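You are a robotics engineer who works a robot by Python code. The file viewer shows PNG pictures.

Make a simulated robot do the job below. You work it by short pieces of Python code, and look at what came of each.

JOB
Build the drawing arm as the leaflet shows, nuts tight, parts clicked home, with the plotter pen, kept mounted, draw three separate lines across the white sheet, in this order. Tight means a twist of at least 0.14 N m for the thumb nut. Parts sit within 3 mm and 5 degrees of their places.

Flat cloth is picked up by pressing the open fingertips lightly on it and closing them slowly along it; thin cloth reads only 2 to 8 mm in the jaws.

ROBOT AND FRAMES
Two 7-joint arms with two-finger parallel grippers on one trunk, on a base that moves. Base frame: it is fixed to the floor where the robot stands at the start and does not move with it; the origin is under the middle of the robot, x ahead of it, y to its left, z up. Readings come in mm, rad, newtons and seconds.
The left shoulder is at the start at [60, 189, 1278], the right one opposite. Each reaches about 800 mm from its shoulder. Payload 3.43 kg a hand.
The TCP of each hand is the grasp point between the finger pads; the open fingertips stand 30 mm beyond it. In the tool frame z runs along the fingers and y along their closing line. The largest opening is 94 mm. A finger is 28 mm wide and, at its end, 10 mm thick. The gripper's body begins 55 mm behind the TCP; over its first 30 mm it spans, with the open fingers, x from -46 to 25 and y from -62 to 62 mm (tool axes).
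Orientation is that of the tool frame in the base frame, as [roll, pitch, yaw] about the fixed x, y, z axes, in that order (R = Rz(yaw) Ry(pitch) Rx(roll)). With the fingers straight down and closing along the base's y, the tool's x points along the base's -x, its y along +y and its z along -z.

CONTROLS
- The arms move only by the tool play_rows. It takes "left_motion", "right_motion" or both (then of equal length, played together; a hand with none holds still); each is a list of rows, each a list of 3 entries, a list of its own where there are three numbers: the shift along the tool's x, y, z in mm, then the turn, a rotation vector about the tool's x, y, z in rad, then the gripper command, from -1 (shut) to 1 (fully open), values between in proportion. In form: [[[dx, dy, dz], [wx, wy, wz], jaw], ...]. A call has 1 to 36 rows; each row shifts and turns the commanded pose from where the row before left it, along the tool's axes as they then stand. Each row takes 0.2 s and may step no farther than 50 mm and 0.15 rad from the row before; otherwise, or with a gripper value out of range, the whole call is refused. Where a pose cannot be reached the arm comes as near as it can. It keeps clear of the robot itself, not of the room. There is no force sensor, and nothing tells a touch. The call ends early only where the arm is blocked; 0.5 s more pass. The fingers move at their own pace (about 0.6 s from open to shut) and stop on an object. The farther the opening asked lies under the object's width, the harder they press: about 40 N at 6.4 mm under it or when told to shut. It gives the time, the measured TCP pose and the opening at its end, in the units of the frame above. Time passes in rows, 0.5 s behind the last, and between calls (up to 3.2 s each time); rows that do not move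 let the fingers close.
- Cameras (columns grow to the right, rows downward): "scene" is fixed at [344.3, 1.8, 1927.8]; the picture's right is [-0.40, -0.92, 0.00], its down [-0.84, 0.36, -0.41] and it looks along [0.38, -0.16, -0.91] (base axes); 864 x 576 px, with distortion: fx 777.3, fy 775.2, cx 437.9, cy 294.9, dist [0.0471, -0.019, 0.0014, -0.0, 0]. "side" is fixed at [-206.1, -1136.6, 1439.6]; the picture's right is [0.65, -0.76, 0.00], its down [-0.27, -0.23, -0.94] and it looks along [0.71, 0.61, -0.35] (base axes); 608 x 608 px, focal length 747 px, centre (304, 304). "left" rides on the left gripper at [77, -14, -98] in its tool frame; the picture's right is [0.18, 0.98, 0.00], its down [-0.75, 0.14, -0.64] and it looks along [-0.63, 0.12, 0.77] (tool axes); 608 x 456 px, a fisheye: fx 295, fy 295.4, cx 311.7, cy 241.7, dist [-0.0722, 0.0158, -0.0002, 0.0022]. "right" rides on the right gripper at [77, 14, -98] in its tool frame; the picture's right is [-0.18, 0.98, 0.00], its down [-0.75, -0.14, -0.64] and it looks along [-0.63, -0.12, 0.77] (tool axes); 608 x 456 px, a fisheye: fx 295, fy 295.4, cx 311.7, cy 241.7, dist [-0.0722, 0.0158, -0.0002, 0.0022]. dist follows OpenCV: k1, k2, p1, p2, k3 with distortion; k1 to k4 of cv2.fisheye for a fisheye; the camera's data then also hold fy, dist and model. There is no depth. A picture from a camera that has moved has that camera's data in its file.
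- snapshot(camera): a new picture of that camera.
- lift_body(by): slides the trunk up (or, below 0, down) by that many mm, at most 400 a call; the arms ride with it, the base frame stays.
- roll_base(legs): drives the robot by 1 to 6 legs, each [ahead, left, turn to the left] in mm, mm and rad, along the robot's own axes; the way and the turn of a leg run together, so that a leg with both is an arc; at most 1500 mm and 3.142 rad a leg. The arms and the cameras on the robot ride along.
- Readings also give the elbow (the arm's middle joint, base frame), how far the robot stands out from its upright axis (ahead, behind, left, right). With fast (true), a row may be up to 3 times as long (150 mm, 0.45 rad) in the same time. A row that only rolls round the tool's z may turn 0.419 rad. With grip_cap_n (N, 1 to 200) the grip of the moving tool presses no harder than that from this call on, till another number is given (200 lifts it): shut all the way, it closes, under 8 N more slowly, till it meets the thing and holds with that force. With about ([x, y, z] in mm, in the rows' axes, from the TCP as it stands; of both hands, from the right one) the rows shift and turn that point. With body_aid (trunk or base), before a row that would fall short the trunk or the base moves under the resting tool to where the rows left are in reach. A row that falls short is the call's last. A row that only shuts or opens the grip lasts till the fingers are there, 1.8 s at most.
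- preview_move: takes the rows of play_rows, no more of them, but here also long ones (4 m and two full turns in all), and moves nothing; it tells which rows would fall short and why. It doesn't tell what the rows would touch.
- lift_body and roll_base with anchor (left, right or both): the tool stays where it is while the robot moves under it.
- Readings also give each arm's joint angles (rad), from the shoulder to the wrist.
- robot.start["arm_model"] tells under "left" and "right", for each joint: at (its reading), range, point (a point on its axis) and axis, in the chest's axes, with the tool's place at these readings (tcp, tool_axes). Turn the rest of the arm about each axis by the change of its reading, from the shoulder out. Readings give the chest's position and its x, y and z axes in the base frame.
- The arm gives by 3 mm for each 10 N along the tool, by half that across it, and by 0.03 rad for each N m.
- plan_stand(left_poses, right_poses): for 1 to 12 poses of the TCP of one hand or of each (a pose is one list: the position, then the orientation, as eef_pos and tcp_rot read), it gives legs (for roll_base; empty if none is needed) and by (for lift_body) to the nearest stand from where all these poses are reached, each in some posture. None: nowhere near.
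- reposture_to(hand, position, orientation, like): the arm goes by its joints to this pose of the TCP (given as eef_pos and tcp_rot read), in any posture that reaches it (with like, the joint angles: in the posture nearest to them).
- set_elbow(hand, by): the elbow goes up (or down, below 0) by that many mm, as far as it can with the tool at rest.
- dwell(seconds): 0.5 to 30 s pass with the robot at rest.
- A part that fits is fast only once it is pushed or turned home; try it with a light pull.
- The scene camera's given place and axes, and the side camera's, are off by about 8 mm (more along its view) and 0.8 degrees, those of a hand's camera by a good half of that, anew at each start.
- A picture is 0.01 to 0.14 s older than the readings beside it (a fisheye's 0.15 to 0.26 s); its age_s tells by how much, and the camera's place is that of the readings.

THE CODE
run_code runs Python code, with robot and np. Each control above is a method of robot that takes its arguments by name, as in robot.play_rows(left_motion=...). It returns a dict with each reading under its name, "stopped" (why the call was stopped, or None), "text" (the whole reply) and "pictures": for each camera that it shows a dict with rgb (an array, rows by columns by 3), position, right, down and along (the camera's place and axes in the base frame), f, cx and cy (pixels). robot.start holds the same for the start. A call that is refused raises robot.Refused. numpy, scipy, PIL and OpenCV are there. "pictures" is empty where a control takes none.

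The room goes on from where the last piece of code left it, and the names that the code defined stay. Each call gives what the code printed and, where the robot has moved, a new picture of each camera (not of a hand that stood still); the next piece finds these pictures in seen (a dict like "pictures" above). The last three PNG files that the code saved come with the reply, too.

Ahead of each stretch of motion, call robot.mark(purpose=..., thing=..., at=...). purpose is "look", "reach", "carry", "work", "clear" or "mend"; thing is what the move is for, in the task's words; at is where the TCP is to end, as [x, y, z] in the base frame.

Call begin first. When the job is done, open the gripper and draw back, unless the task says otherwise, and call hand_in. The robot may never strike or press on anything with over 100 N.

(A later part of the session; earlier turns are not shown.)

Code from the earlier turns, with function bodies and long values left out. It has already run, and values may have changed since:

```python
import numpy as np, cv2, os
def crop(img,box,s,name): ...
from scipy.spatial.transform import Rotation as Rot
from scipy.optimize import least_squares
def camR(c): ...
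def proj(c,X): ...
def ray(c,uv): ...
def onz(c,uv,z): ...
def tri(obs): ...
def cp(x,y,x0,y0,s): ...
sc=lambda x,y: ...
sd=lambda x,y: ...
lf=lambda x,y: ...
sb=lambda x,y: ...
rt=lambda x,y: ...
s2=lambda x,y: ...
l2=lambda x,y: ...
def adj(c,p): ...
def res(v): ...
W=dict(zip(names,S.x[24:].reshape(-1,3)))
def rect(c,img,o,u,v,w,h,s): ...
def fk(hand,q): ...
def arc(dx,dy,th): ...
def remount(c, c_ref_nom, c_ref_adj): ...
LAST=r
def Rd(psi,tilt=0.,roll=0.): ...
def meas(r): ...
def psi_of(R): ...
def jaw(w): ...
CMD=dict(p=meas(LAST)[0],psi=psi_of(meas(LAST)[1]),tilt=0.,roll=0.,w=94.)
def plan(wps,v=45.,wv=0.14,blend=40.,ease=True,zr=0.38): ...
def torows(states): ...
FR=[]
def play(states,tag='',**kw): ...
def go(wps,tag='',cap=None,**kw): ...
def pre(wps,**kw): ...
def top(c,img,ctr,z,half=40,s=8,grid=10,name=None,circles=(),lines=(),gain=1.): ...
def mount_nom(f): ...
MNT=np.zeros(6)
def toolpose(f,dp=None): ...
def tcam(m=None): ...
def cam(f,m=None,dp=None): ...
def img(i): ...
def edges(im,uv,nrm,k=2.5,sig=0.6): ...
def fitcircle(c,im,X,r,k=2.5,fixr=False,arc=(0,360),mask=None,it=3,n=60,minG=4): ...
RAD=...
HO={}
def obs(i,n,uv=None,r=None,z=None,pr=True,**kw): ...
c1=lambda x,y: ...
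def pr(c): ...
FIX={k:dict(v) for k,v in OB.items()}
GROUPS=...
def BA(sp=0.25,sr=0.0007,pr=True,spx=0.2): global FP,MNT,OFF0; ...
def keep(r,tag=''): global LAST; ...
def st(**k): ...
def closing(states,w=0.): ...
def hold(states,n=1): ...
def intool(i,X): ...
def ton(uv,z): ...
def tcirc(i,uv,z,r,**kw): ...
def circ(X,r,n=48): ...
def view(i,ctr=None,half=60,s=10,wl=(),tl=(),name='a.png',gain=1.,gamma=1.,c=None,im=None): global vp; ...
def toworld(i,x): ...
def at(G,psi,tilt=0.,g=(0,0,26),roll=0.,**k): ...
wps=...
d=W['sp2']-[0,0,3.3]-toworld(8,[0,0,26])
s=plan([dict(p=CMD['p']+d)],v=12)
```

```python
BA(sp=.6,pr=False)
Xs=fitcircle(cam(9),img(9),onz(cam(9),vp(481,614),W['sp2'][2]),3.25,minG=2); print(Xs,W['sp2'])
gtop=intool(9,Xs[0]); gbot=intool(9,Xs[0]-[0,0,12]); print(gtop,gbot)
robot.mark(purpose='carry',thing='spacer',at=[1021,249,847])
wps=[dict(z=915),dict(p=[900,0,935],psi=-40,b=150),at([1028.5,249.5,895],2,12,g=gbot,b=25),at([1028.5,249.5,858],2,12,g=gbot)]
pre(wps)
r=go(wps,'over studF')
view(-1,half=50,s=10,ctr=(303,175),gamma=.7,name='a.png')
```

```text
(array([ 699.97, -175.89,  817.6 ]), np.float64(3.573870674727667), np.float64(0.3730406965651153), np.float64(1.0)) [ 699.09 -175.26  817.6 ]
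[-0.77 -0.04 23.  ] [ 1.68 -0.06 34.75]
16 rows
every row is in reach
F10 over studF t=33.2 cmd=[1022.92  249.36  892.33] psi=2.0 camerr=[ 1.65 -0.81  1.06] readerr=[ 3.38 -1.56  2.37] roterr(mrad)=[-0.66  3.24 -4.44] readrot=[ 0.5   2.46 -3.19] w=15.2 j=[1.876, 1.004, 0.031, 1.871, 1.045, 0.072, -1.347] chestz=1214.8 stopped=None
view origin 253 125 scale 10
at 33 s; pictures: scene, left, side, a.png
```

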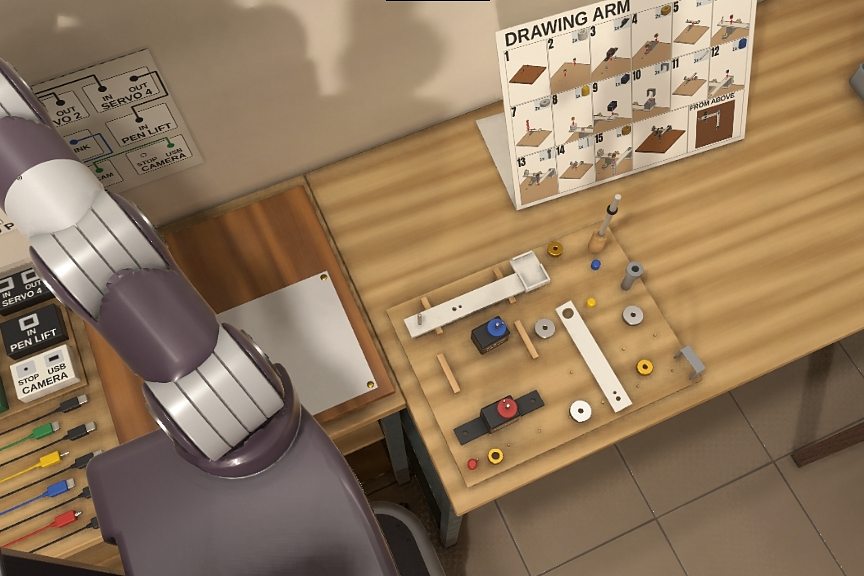

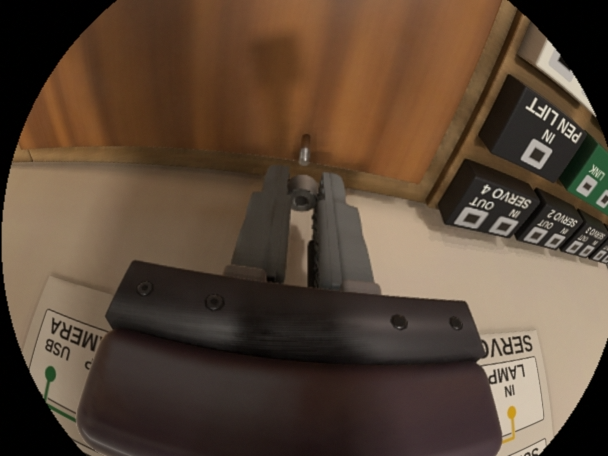

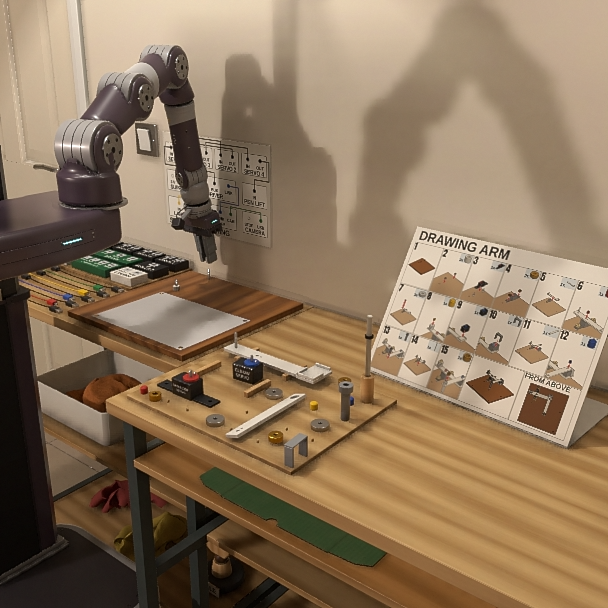

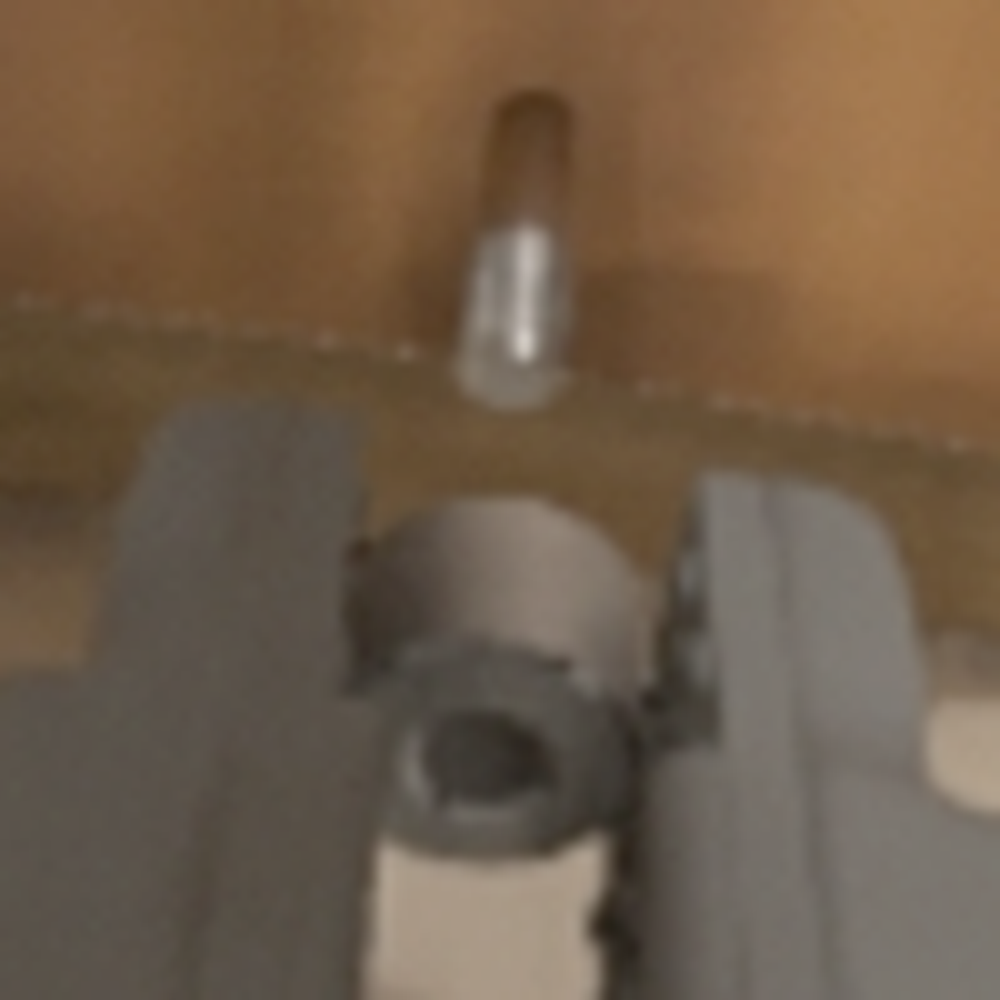

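```python
FIX['studN top'].pop('side',None); FIX['studF top'].pop('side',None)
GROUPS.append(['studN top','studF top'])
W['studF top'][2]=W['studN top'][2]
obs(10,'studF top',vp(513,378),k=1.2,fixr=True)
BA(sp=.6,pr=False)
t=W['studF top']; print(t,W['studN top'],np.linalg.norm(t-W['studN top']),FR[10]['dp'], W['studF b'])
print(t-toworld(10,gbot))
def tcircle(g,r,tilt): return np.array(g)+(circ([0,0,0],r)@Rd(0,tilt))
view(10,half=50,s=10,ctr=(303,175),wl=[circ(t,2),circ(t-[0,0,1.5],3),circ([t[0],t[1],W['studN b'][2]],3)],tl=[tcircle(gtop,8,12),tcircle(gtop,3.3,12),tcircle(gbot,8,12)],gamma=.7)
```

```text
10 studF top [1028.38  248.3   840.91] r 2.00 e 0.17 ok 0.88 [303.78 162.96]
[1028.08  248.38  841.  ] [916.29 244.36 841.05] 111.8708126662414 [-0.15  0.1  -0.1   0.    0.    0.  ] [1028.1   248.39  813.55]
[ -1.81  -0.36 -17.94]
view origin 253 125 scale 10
at 33 s; pictures: a.png
```

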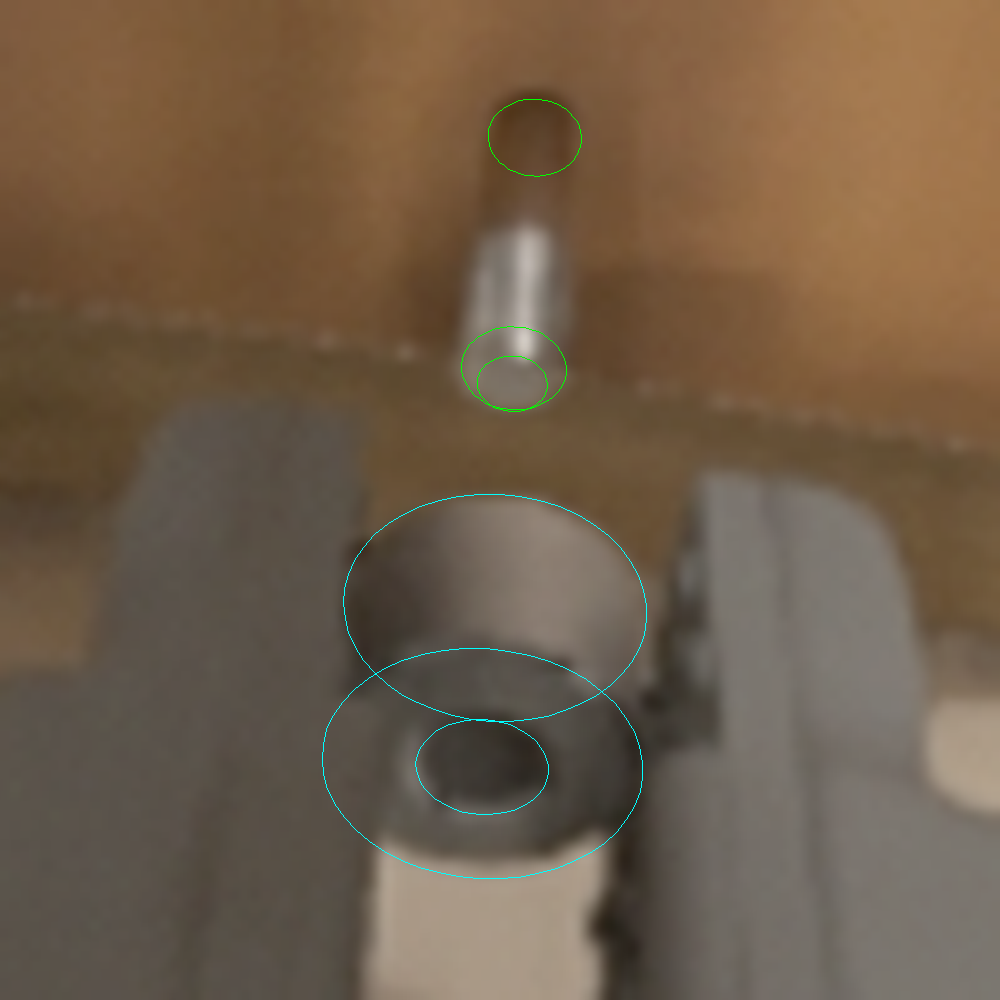

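```python
p=CMD['p']+[-1.1,-.36,0]
r=go([dict(p=p+[0,0,-10]),dict(p=p+[0,0,-27])],'sp2 on tip',v=8,blend=3)
view(-1,half=50,s=10,ctr=(303,185),tl=[tcircle(gtop,8,12),tcircle(gtop,3.3,12)],gamma=.7)
```

```text
F11 sp2 on tip t=34.4 cmd=[1021.82  249.    865.33] psi=2.0 camerr=[ 0.57 -1.45  0.15] readerr=[2.18 0.3  1.87] roterr(mrad)=[ 1.03  1.52 -3.75] readrot=[ 2.52  0.52 -2.78] w=15.2 j=[1.876, 0.925, 0.342, 1.649, 1.201, 0.066, -1.503] chestz=1214.8 stopped=None
view origin 253 135 scale 10
at 34 s; pictures: scene, left, side, a.png
```

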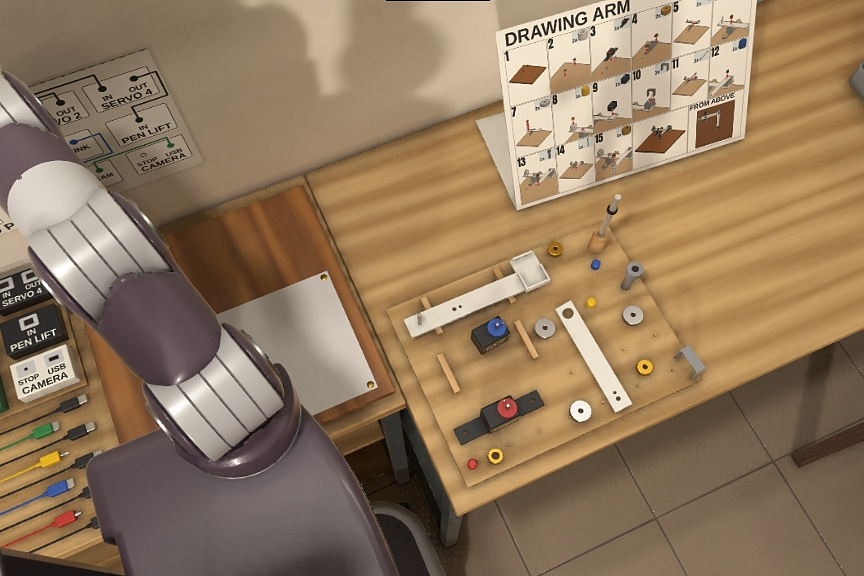

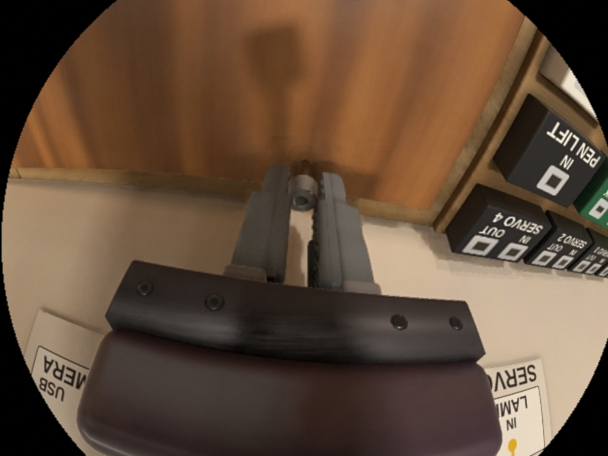

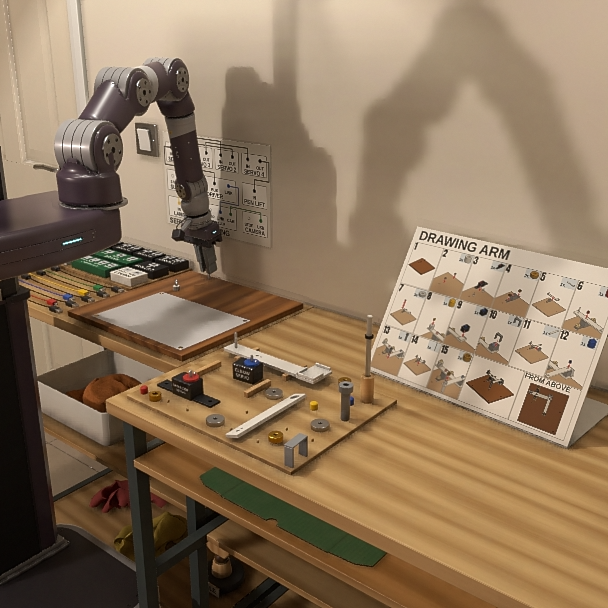

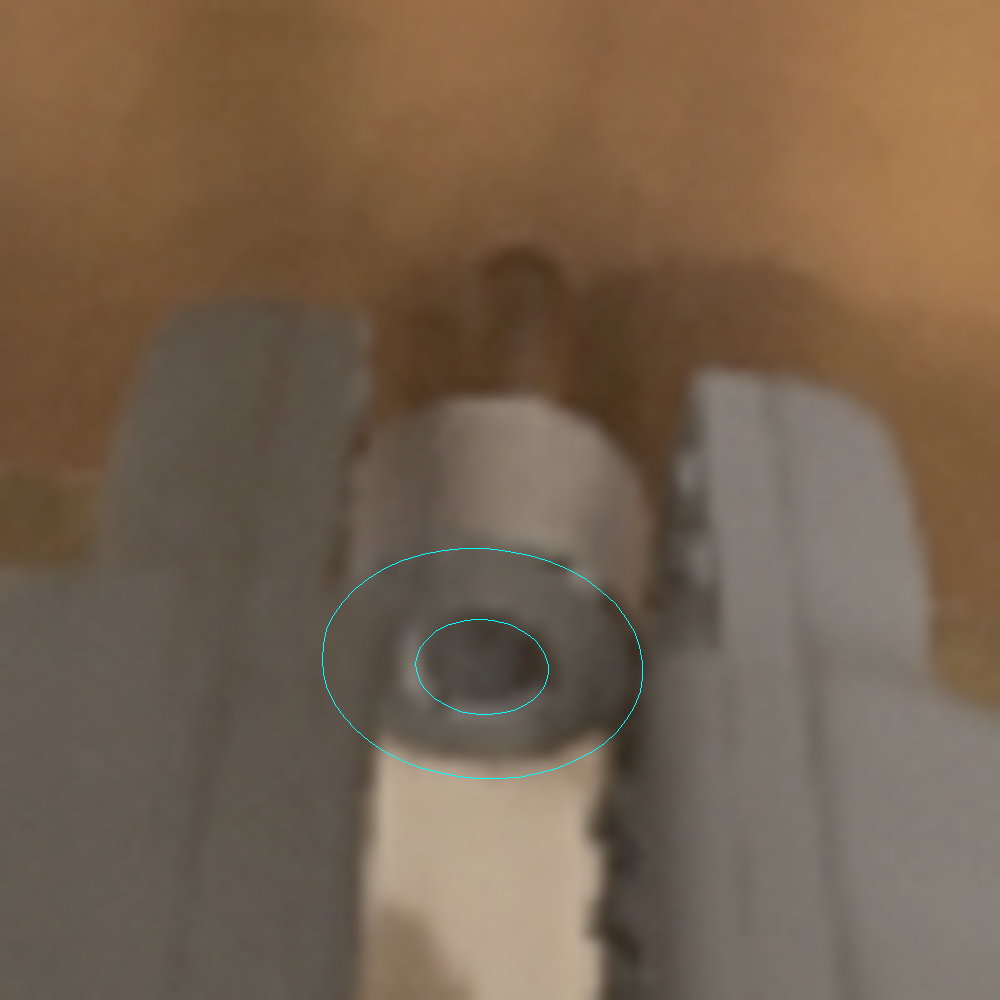

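```python
s=plan([dict(z=846.9)],v=8)
r=play(closing(hold(s),27),'sp2 down')
view(-1,half=50,s=8,ctr=(303,190),gamma=.7,name='a.png')
i=len(FR)-1
robot.mark(purpose='reach',thing='shoulder servo',at=[574.5,-190,852])
wps=[dict(p=CMD['p']+[-4,0,55],b=25),dict(p=[860,-40,940],tilt=0,w=50,b=150),dict(p=[574.5,-190,935],psi=3.5,w=66,b=25),dict(z=905)]
pre(wps)
r=go(wps,'above servo')
view(-1,half=(150,130),s=5,ctr=(303,170),name='b.png')
```

```text
F12 sp2 down t=36.1 cmd=[1021.82  249.    846.9 ] psi=2.0 camerr=[-0.33 -1.98  0.7 ] readerr=[ 0.88 -1.8   0.8 ] roterr(mrad)=[ 1.73  1.49 -3.57] readrot=[ 2.52  0.52 -2.78] w=27.4 j=[1.874, 0.916, 0.471, 1.532, 1.236, 0.063, -1.534] chestz=1214.8 stopped=None
view origin 253 140 scale 8
18 rows
every row is in reach
F13 above servo t=42.9 cmd=[ 574.5 -190.   905. ] psi=3.5 camerr=[-1.26 -2.88 -0.72] readerr=[ 0.2 -1.1 -1.6] roterr(mrad)=[-0.78 -2.57  0.49] readrot=[-2.34 -4.15 -0.5 ] w=66.2 j=[-0.178, 0.944, -0.054, 2.236, 2.871, -0.014, -1.096] chestz=1213.8 stopped=None
view origin 153 40 scale 5
at 43 s; pictures: scene, left, side, a.png, b.png
```

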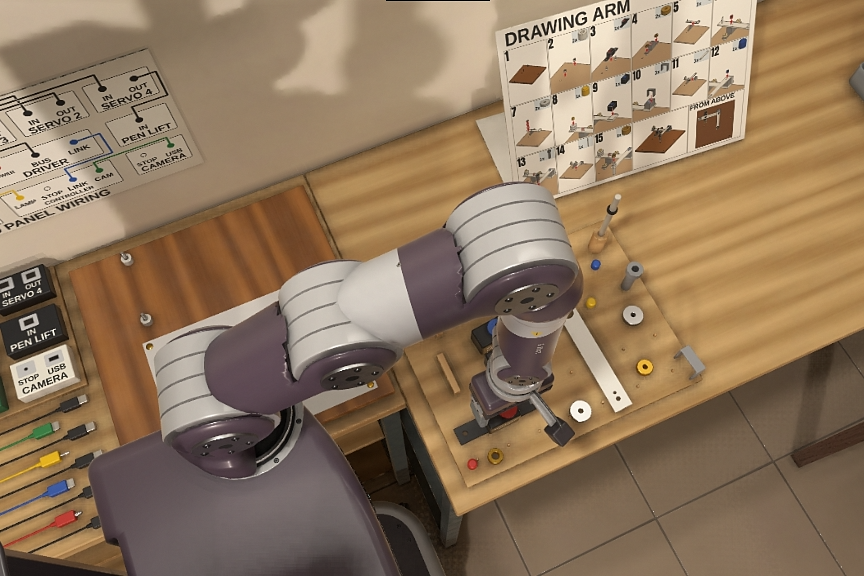

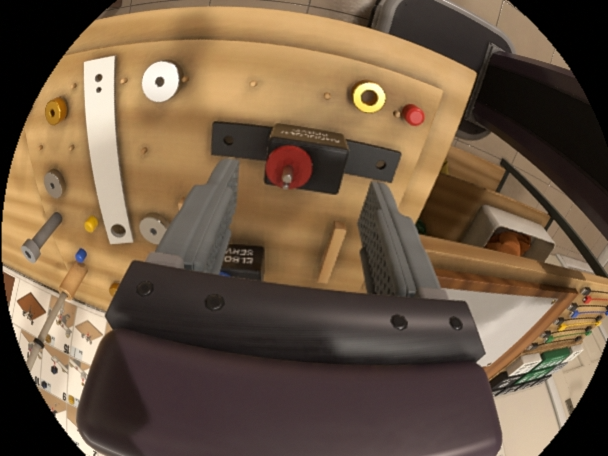

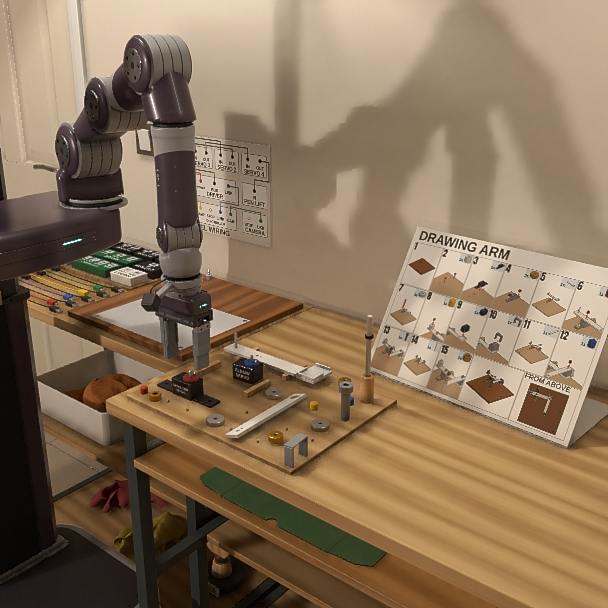

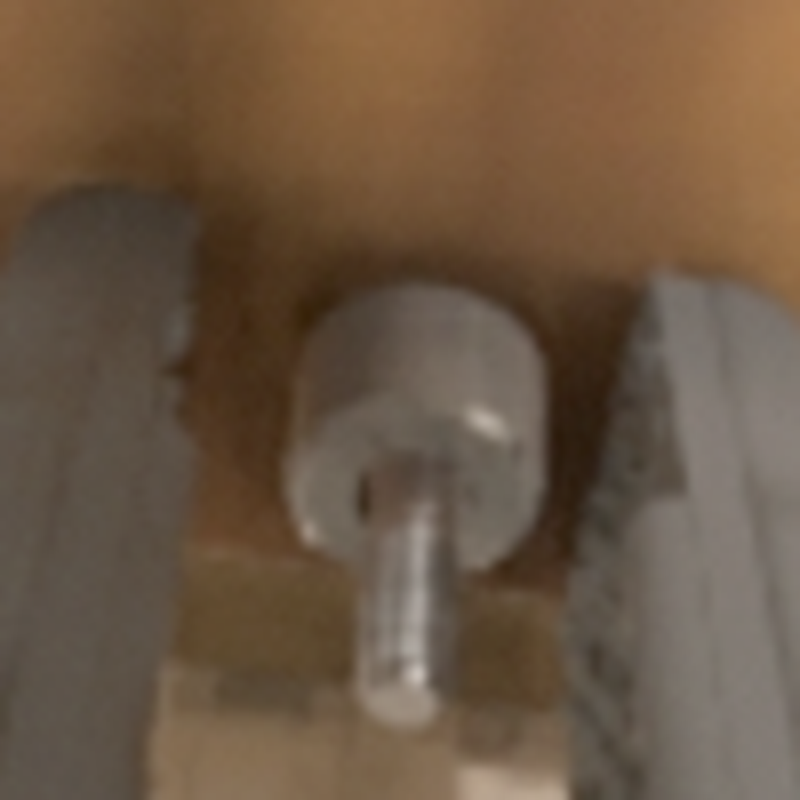

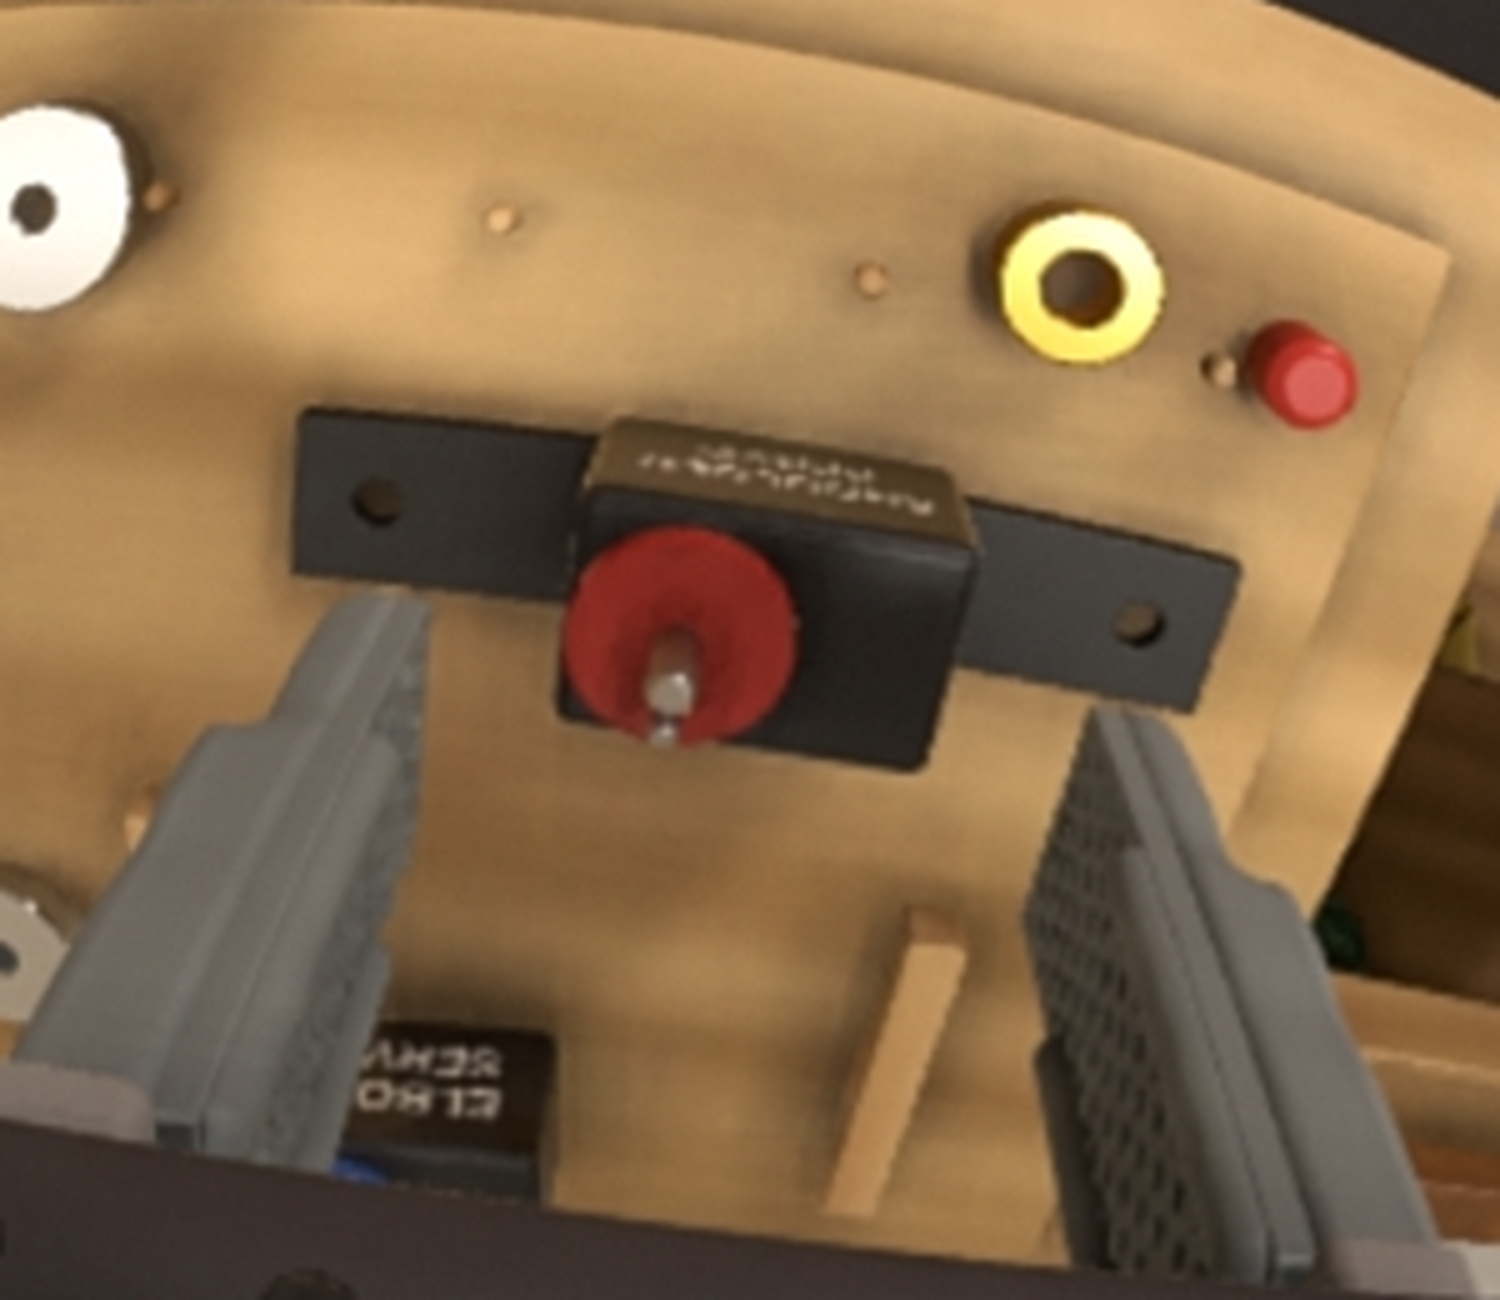

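```python
W['sh2 h1']=onz(cam(13),vp(378,500),810.4); W['sh2 h2']=onz(cam(13),vp(1140,622),810.4); RAD['sh2 h1']=RAD['sh2 h2']=3.3
obs(13,'sh2 h1'); obs(13,'sh2 h2'); obs(13,'w1'); obs(13,'collar'); obs(13,'fa hole'); obs(13,'fa pin'); obs(13,'nutA');obs(13,'rcap',vp(1311,383),r=5.5,k=1.5)
for i,uv in [(2,c1(522,288)),(3,(256,76)),(8,(105.5,87)),(9,(80,107))]: obs(i,'sh2 h1' if i<5 else 'sh2 h2',uv)
W['horn']=onz(cam(13),vp(681,636),845); RAD['horn']=14; obs(13,'horn'); obs(8,'horn',(105,204)); obs(9,'horn',(86,234))
GROUPS.append(['sh2 h1','sh2 h2','sh h1'])
obs(12,'studF top',cp(399,697,253,140,8),k=1.2)
BA(sp=.6)
for n in ['sh2 h1','sh2 h2','horn','studN top','studF top','collar','rcap','nutA']: print(n,W[n])
d=W['sh2 h2']-W['sh2 h1']; print(np.linalg.norm(d),np.degrees(np.arctan2(d[1],d[0])))
d=W['studF top']-W['studN top']; print(np.linalg.norm(d),np.degrees(np.arctan2(d[1],d[0])))
pre([dict(z=850,b=0),dict(z=940),dict(p=[830,-50,950],psi=-45,b=150),dict(p=[972,246,930],psi=-88),dict(z=870)])
```

```text
13 sh2 h1 [ 578.31 -247.36  810.4 ] r 3.88 e 0.14 ok 1.00 [228.14 139.97]
13 sh2 h2 [ 571.1  -135.63  810.4 ] r 2.50 e 0.13 ok 1.00 [379.93 163.72]
13 w1 [ 537.09 -304.98  814.68] r 15.53 e 0.12 ok 1.00 [159.31  81.32]
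13 collar [ 523.6  -161.68  817.93] r 10.53 e 0.11 ok 1.00 [369.01  97.04]
13 fa hole [ 532.65 -363.74  816.25] r 3.56 e 0.30 ok 1.00 [98.11 77.53]
13 fa pin [ 542.68 -363.14  816.31] r 2.49 e 0.17 ok 1.00 [98.28 89.45]
13 nutA [ 560.38 -422.92  819.35] r 12.46 e 0.18 ok 1.00 [ 52.05 112.44]
13 rcap [ 525.45 -128.    818.34] r 5.90 e 0.22 ok 1.00 [414.07 115.55]
2 sh2 h1 [ 578.66 -245.61  810.4 ] r 3.18 e 0.16 ok 1.00 [260.58  71.75]
3 sh2 h1 [ 578.55 -245.85  810.4 ] r 3.14 e 0.17 ok 1.00 [256.51  75.99]
8 sh2 h2 [ 571.21 -134.33  810.4 ] r 3.50 e 0.11 ok 1.00 [105.28  86.24]
9 sh2 h2 [ 571.31 -135.25  810.4 ] r 3.41 e 0.11 ok 1.00 [ 79.61 107.75]
13 horn [ 574.73 -201.48  845.  ] r 14.57 e 0.27 ok 1.00 [288.18 167.47]
8 horn [ 575.58 -199.57  845.  ] r 13.89 e 0.11 ok 1.00 [102.71 205.33]
9 horn [ 576.09 -200.28  845.  ] r 13.89 e 0.10 ok 0.98 [ 84.88 235.9 ]
12 studF top [1028.22  249.26  841.  ] r 1.99 e 0.12 ok 1.00 [302.8  227.46]
cost 87.01372073364598 mount [ 0.04  4.05 -2.65] [-7.76 -0.85  0.45] finger [13.83  0.79] off0 [-1.67 -0.18 -0.4 ] [-0.67  2.97 -1.09]
 F 0 [ 0.61 -0.04  1.09] [-0.17 -0.21 -0.08] rms 0.15 []
 F 1 [-0.49 -0.38  0.12] [0.1  0.11 0.49] rms 0.10 []
 F 2 [ 0.27  0.04 -0.5 ] [ 0.74 -0.26 -0.02] rms 0.12 []
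 F 3 [-0.41 -0.05 -0.16] [-0.65  0.5   0.26] rms 0.08 []
 F 4 [ 0.47 -0.06  0.11] [-0.   -0.   -0.03] rms 0.08 []
 F 5 [ 0.75 -1.78  0.16] [-0.12 -0.05  0.11] rms 0.13 []
 F 6 [-0.9   0.22 -0.09] [ 0.01  0.03 -0.01] rms 0.02 []
 F 7 [-0.18  0.37 -0.83] [ 0.05 -0.01 -0.08] rms 0.06 []
 F 8 [ 0.2  -0.51  0.26] [-0.    0.58  0.16] rms 0.14 []
 F 9 [-0.14  0.85  0.83] [-0.06 -0.99 -1.12] rms 0.08 []
 F 10 [-0.13  0.39 -0.06] [0.02 0.01 0.  ] rms 0.02 []
 F 12 [-0.01 -0.51 -0.08] [-0.  0. -0.] rms 0.01 []
 F 13 [ 0.06  0.72 -0.34] [ 0.13 -0.02  0.02] rms 0.10 []
fingers [-0.53 -0.02  0.07 -0.9   0.44  0.06 -0.22  0.3   0.41  0.43 -0.23 -0.5 ]
sh2 h1 [ 578.7  -246.37  809.88]
sh2 h2 [ 571.34 -134.87  809.96]
horn [ 575.19 -200.67  844.09]
studN top [916.65 244.43 840.48]
studF top [1028.68  248.78  840.43]
collar [ 524.   -161.14  817.55]
rcap [ 526.   -126.7   816.58]
nutA [ 560.63 -421.1   819.01]
111.74643551675499 93.77441808279296
112.10871412558697 2.2231653562074256
20 rows
left hand would fall short: row 4 (row 4: joint 5 at its end (1 is at the shoulder); short by 9.0 mm and 0.017 rad; another posture of the arm reaches the last pose; with body_aid the robot looks for a place from which the rows are in reach)
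at 43 s; pictures: scene, side
```

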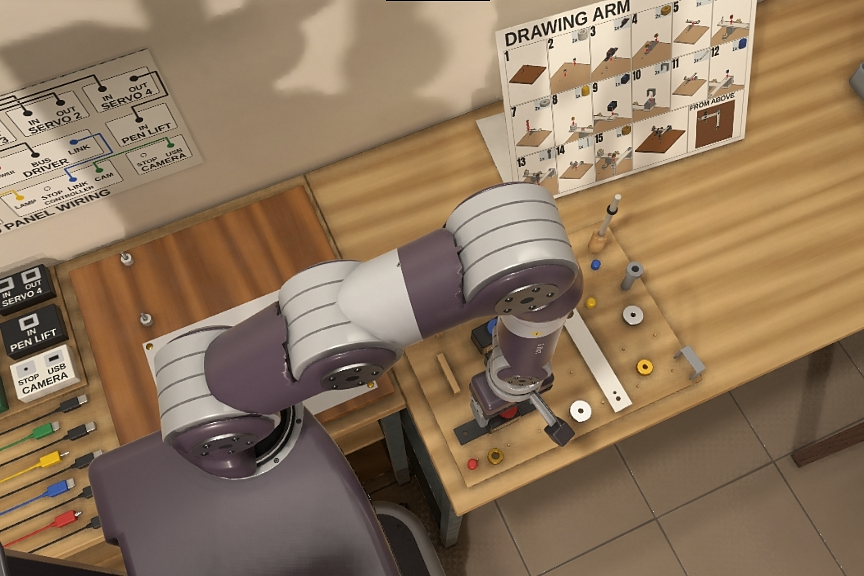

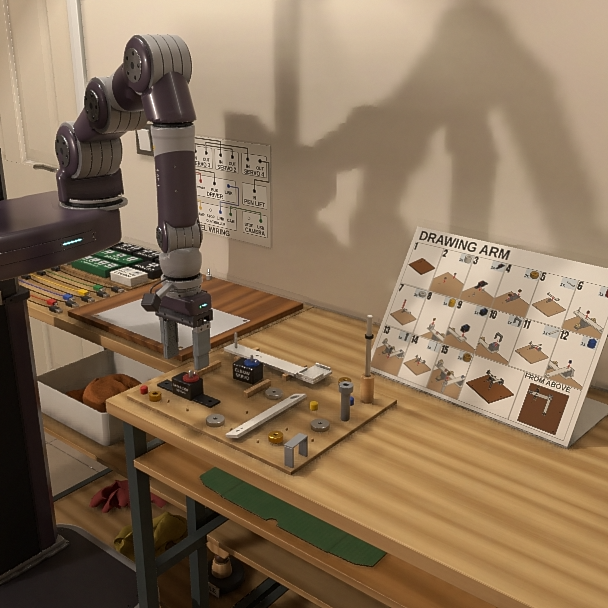

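```python
def planar(r_,zr,q3):
    def f(v):
        T,_=fk('left',[0,v[0],q3,v[1],0,np.pi-v[0]-q3-v[1],0]); return [T[0,3]-58.4-r_,T[2,3]-zr]
    s=least_squares(f,[.7,1.5]); return np.array([s.x[0],q3,s.x[1],np.pi-s.x.sum()-q3]),s.cost
for r_ in (260,311,375,430):
    for zr in (-370,-310,-250):
        print(r_,zr,[ (q3,planar(r_,zr,q3)[0][[0,2,3]].round(2).tolist()) for q3 in (0.3,0.7,1.1,1.5)])
q0=np.array(LAST['left_joint angles']); T0,_=fk('left',q0); r_=np.hypot(T0[0,3]-58.4,T0[1,3]-190)
s,_=planar(r_,T0[2,3]+10,0.9); q1=np.array([q0[0],s[0],s[1],s[2],0,s[3],q0[4]+q0[6]]); print(q1)
for t in np.linspace(0,1,9):
    T,_=fk('left',q0+(q1-q0)*t); print(T[:3,3]-T0[:3,3],np.degrees(Rot.from_matrix(T[:3,:3]@T0[:3,:3].T).as_rotvec()))
```

```text
260 -370 [(0.3, [0.96, 2.12, -0.25]), (0.7, [0.73, 1.87, -0.16]), (1.1, [0.48, 1.59, -0.02]), (1.5, [0.22, 1.28, 0.14])]
260 -310 [(0.3, [0.74, 2.23, -0.14]), (0.7, [0.49, 1.99, -0.04]), (1.1, [0.22, 1.72, 0.1]), (1.5, [-0.06, 1.42, 0.28])]
260 -250 [(0.3, [0.51, 2.3, 0.03]), (0.7, [0.25, 2.05, 0.14]), (1.1, [-0.03, 1.79, 0.28]), (1.5, [-0.33, 1.51, 0.47])]
311 -370 [(0.3, [0.96, 1.94, -0.06]), (0.7, [0.74, 1.68, 0.03]), (1.1, [0.52, 1.37, 0.15]), (1.5, [0.31, 1.02, 0.31])]
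311 -310 [(0.3, [0.76, 2.04, 0.04]), (0.7, [0.53, 1.78, 0.13]), (1.1, [0.29, 1.49, 0.26]), (1.5, [0.05, 1.16, 0.42])]
311 -250 [(0.3, [0.55, 2.1, 0.19]), (0.7, [0.32, 1.84, 0.28]), (1.1, [0.07, 1.56, 0.41]), (1.5, [-0.18, 1.24, 0.58])]
375 -370 [(0.3, [1.0, 1.68, 0.17]), (0.7, [0.8, 1.4, 0.25]), (1.1, [0.61, 1.06, 0.37]), (1.5, [0.47, 0.62, 0.55])]
375 -310 [(0.3, [0.82, 1.77, 0.25]), (0.7, [0.61, 1.5, 0.34]), (1.1, [0.41, 1.17, 0.46]), (1.5, [0.24, 0.78, 0.63])]
375 -250 [(0.3, [0.64, 1.83, 0.38]), (0.7, [0.43, 1.56, 0.46]), (1.1, [0.22, 1.24, 0.58]), (1.5, [0.04, 0.86, 0.75])]
430 -370 [(0.3, [1.07, 1.41, 0.36]), (0.7, [0.89, 1.11, 0.45]), (1.1, [0.75, 0.71, 0.59]), (1.5, [0.72, 0.11, 0.81])]
430 -310 [(0.3, [0.9, 1.51, 0.43]), (0.7, [0.71, 1.21, 0.52]), (1.1, [0.55, 0.84, 0.65]), (1.5, [0.47, 0.33, 0.84])]
430 -250 [(0.3, [0.74, 1.56, 0.54]), (0.7, [0.55, 1.27, 0.62]), (1.1, [0.38, 0.91, 0.75]), (1.5, [0.28, 0.43, 0.94])]
[-0.18  0.37  0.9   1.65  0.    0.22  1.77]
[0. 0. 0.] [-0.  0.  0.]
[13.36 -5.13  3.48] [-1.27 -2.83 -0.02]
[ 22.32 -12.74   6.88] [-3.28 -4.71 -0.09]
[ 25.88 -20.77   9.8 ] [-5.47 -5.35 -0.22]
[ 24.13 -26.84  11.85] [-7.15 -4.76 -0.38]
[ 18.31 -28.8   12.73] [-7.72 -3.27 -0.52]
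[ 10.54 -25.2   12.46] [-6.78 -1.46 -0.56]
[  3.51 -15.59  11.34] [-4.2  -0.06 -0.4 ]
[-0.08 -0.76 10.04] [-0.2   0.15 -0.  ]
at 43 s; pictures: none, as the robot has not moved
```

```python
def repost(p,psi,tilt=0.,like=None,tag='repost'):
    R=Rd(psi,tilt); r=robot.reposture_to(hand='left',position=[float(x) for x in p],orientation=Rot.from_matrix(R).as_euler('xyz').tolist(),like=[float(x) for x in like])
    CMD.update(p=np.array(p,float),psi=psi,tilt=tilt,roll=0.,R=R); return keep(r,tag)
ctr=(W['sh2 h1']+W['sh2 h2'])/2; print(ctr)
s,_=planar(r_,-302,1.05)
robot.mark(purpose='reach',thing='shoulder servo',at=[575,-190.6,852])
r=repost([ctr[0],ctr[1],912],3.8,like=[q0[0],s[0],s[1],s[2],0,s[3],1.77])
view(-1,half=(150,130),s=4,ctr=(303,170),name='b.png')
```

```text
[ 575.02 -190.62  809.92]
F14 repost t=46.7 cmd=[ 575.02 -190.62  912.  ] psi=3.8 camerr=[-2.46  0.54 -0.85] readerr=[-1.02  0.62 -0.1 ] roterr(mrad)=[ 0.2  13.99 -2.09] readrot=[-1.3  10.94 -3.73] w=66.2 j=[-0.171, 0.984, -0.202, 2.332, 0.456, 0.026, 1.316] chestz=1210.2 stopped=None
view origin 153 40 scale 4
at 47 s; pictures: scene, left, side, b.png
```

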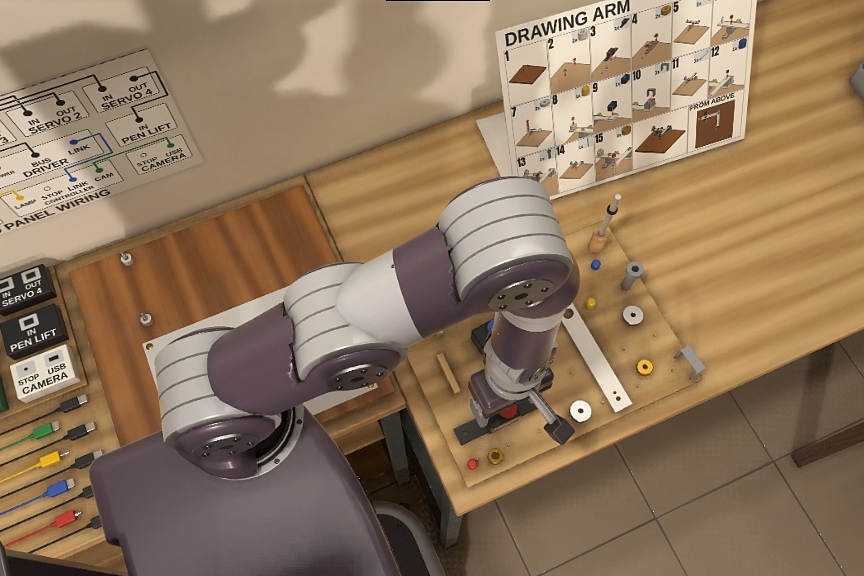

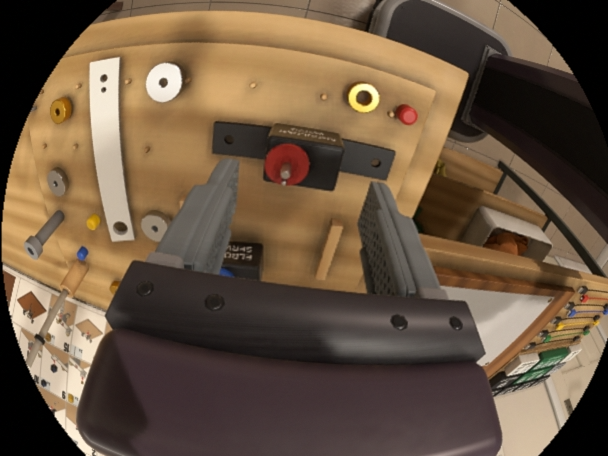

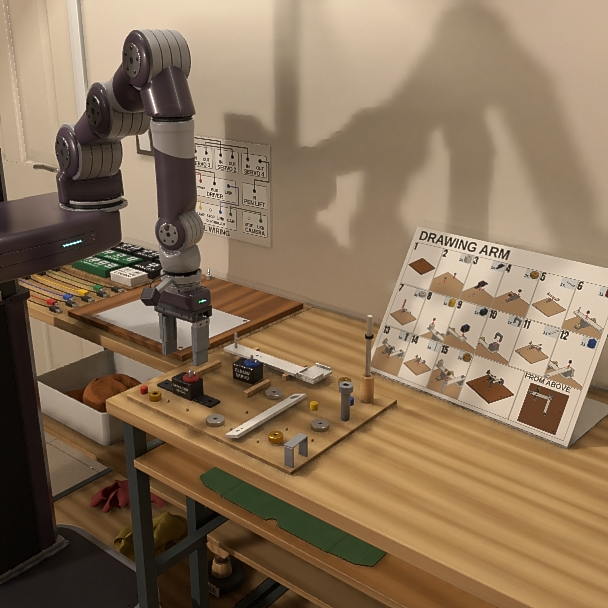

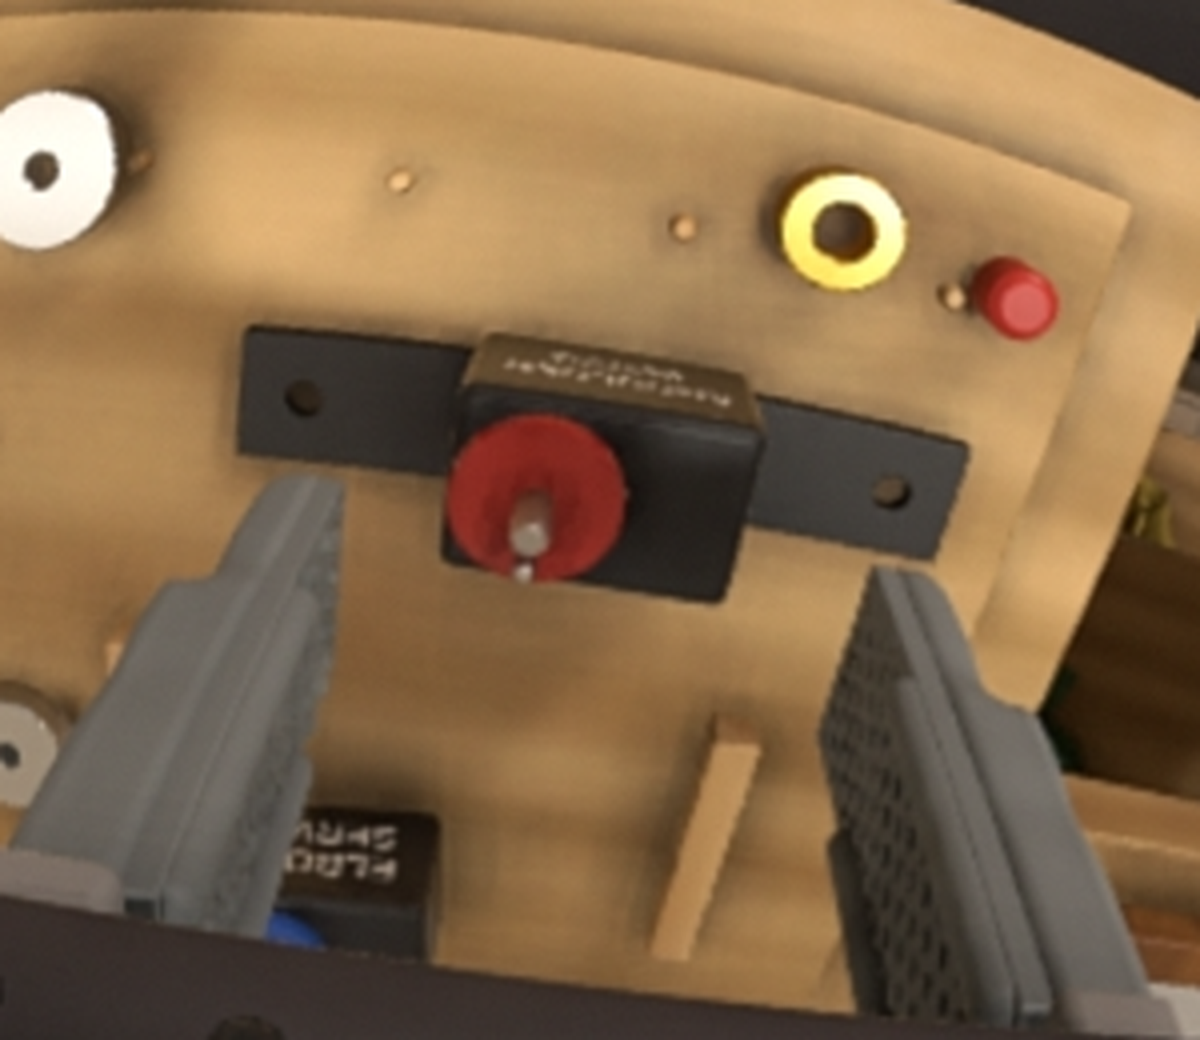

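```python
for n in ['w1','collar','fa hole','fa pin','horn']: obs(14,n)
for n in ['sh2 h1','sh2 h2']: obs(14,n,fixr=True)
obs(14,'rcap',r=5.9,k=1.5)
BA(sp=.6,pr=False); print(FR[14]['dp'], (W['sh2 h1']+W['sh2 h2'])/2-toworld(14,[0,0,20]))
pre([dict(z=850,b=0),dict(z=940),dict(p=[830,-50,950],psi=-45,b=150),dict(p=[972,246,930],psi=-88),dict(z=870)])
r=go([dict(p=[575.5,-190.8,851],w=60)],'astride servo',v=20)
view(-1,half=(150,130),s=4,ctr=(303,190),name='b.png')
```

```text
14 w1 [ 537.63 -302.54  814.17] r 15.42 e 0.11 ok 1.00 [162.87  82.15]
14 collar [ 524.23 -160.36  817.55] r 10.44 e 0.10 ok 1.00 [363.62  97.49]
14 fa hole [ 533.24 -360.64  815.81] r 3.58 e 0.23 ok 1.00 [103.31  77.89]
14 fa pin [ 543.15 -360.15  815.88] r 2.47 e 0.22 ok 1.00 [103.18  89.43]
14 horn [ 575.15 -199.8   844.09] r 14.46 e 0.25 ok 1.00 [286.3  164.65]
14 sh2 h1 [ 578.34 -245.91  809.88] r 3.30 e 0.26 ok 1.00 [228.   138.76]
14 sh2 h2 [ 572.29 -133.54  809.96] r 3.30 e 0.19 ok 1.00 [375.48 163.3 ]
14 rcap [ 526.18 -126.25  816.58] r 5.88 e 0.14 ok 1.00 [407.38 114.96]
[-0.08 -0.41  0.54 -0.    0.    0.  ] [  2.75   0.23 -81.41]
20 rows
every row is in reach
F15 astride servo t=48.2 cmd=[ 575.5 -190.8  851. ] psi=3.8 camerr=[-3.34  0.13  0.39] readerr=[-1.9  0.2 -0.8] roterr(mrad)=[ 0.17 12.13 -3.21] readrot=[-1.17  8.94 -3.73] w=60.1 j=[-0.173, 0.754, 0.606, 1.761, 0.553, 0.021, 1.218] chestz=1210.2 stopped=None
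view origin 153 60 scale 4
at 48 s; pictures: scene, left, side, b.png
```

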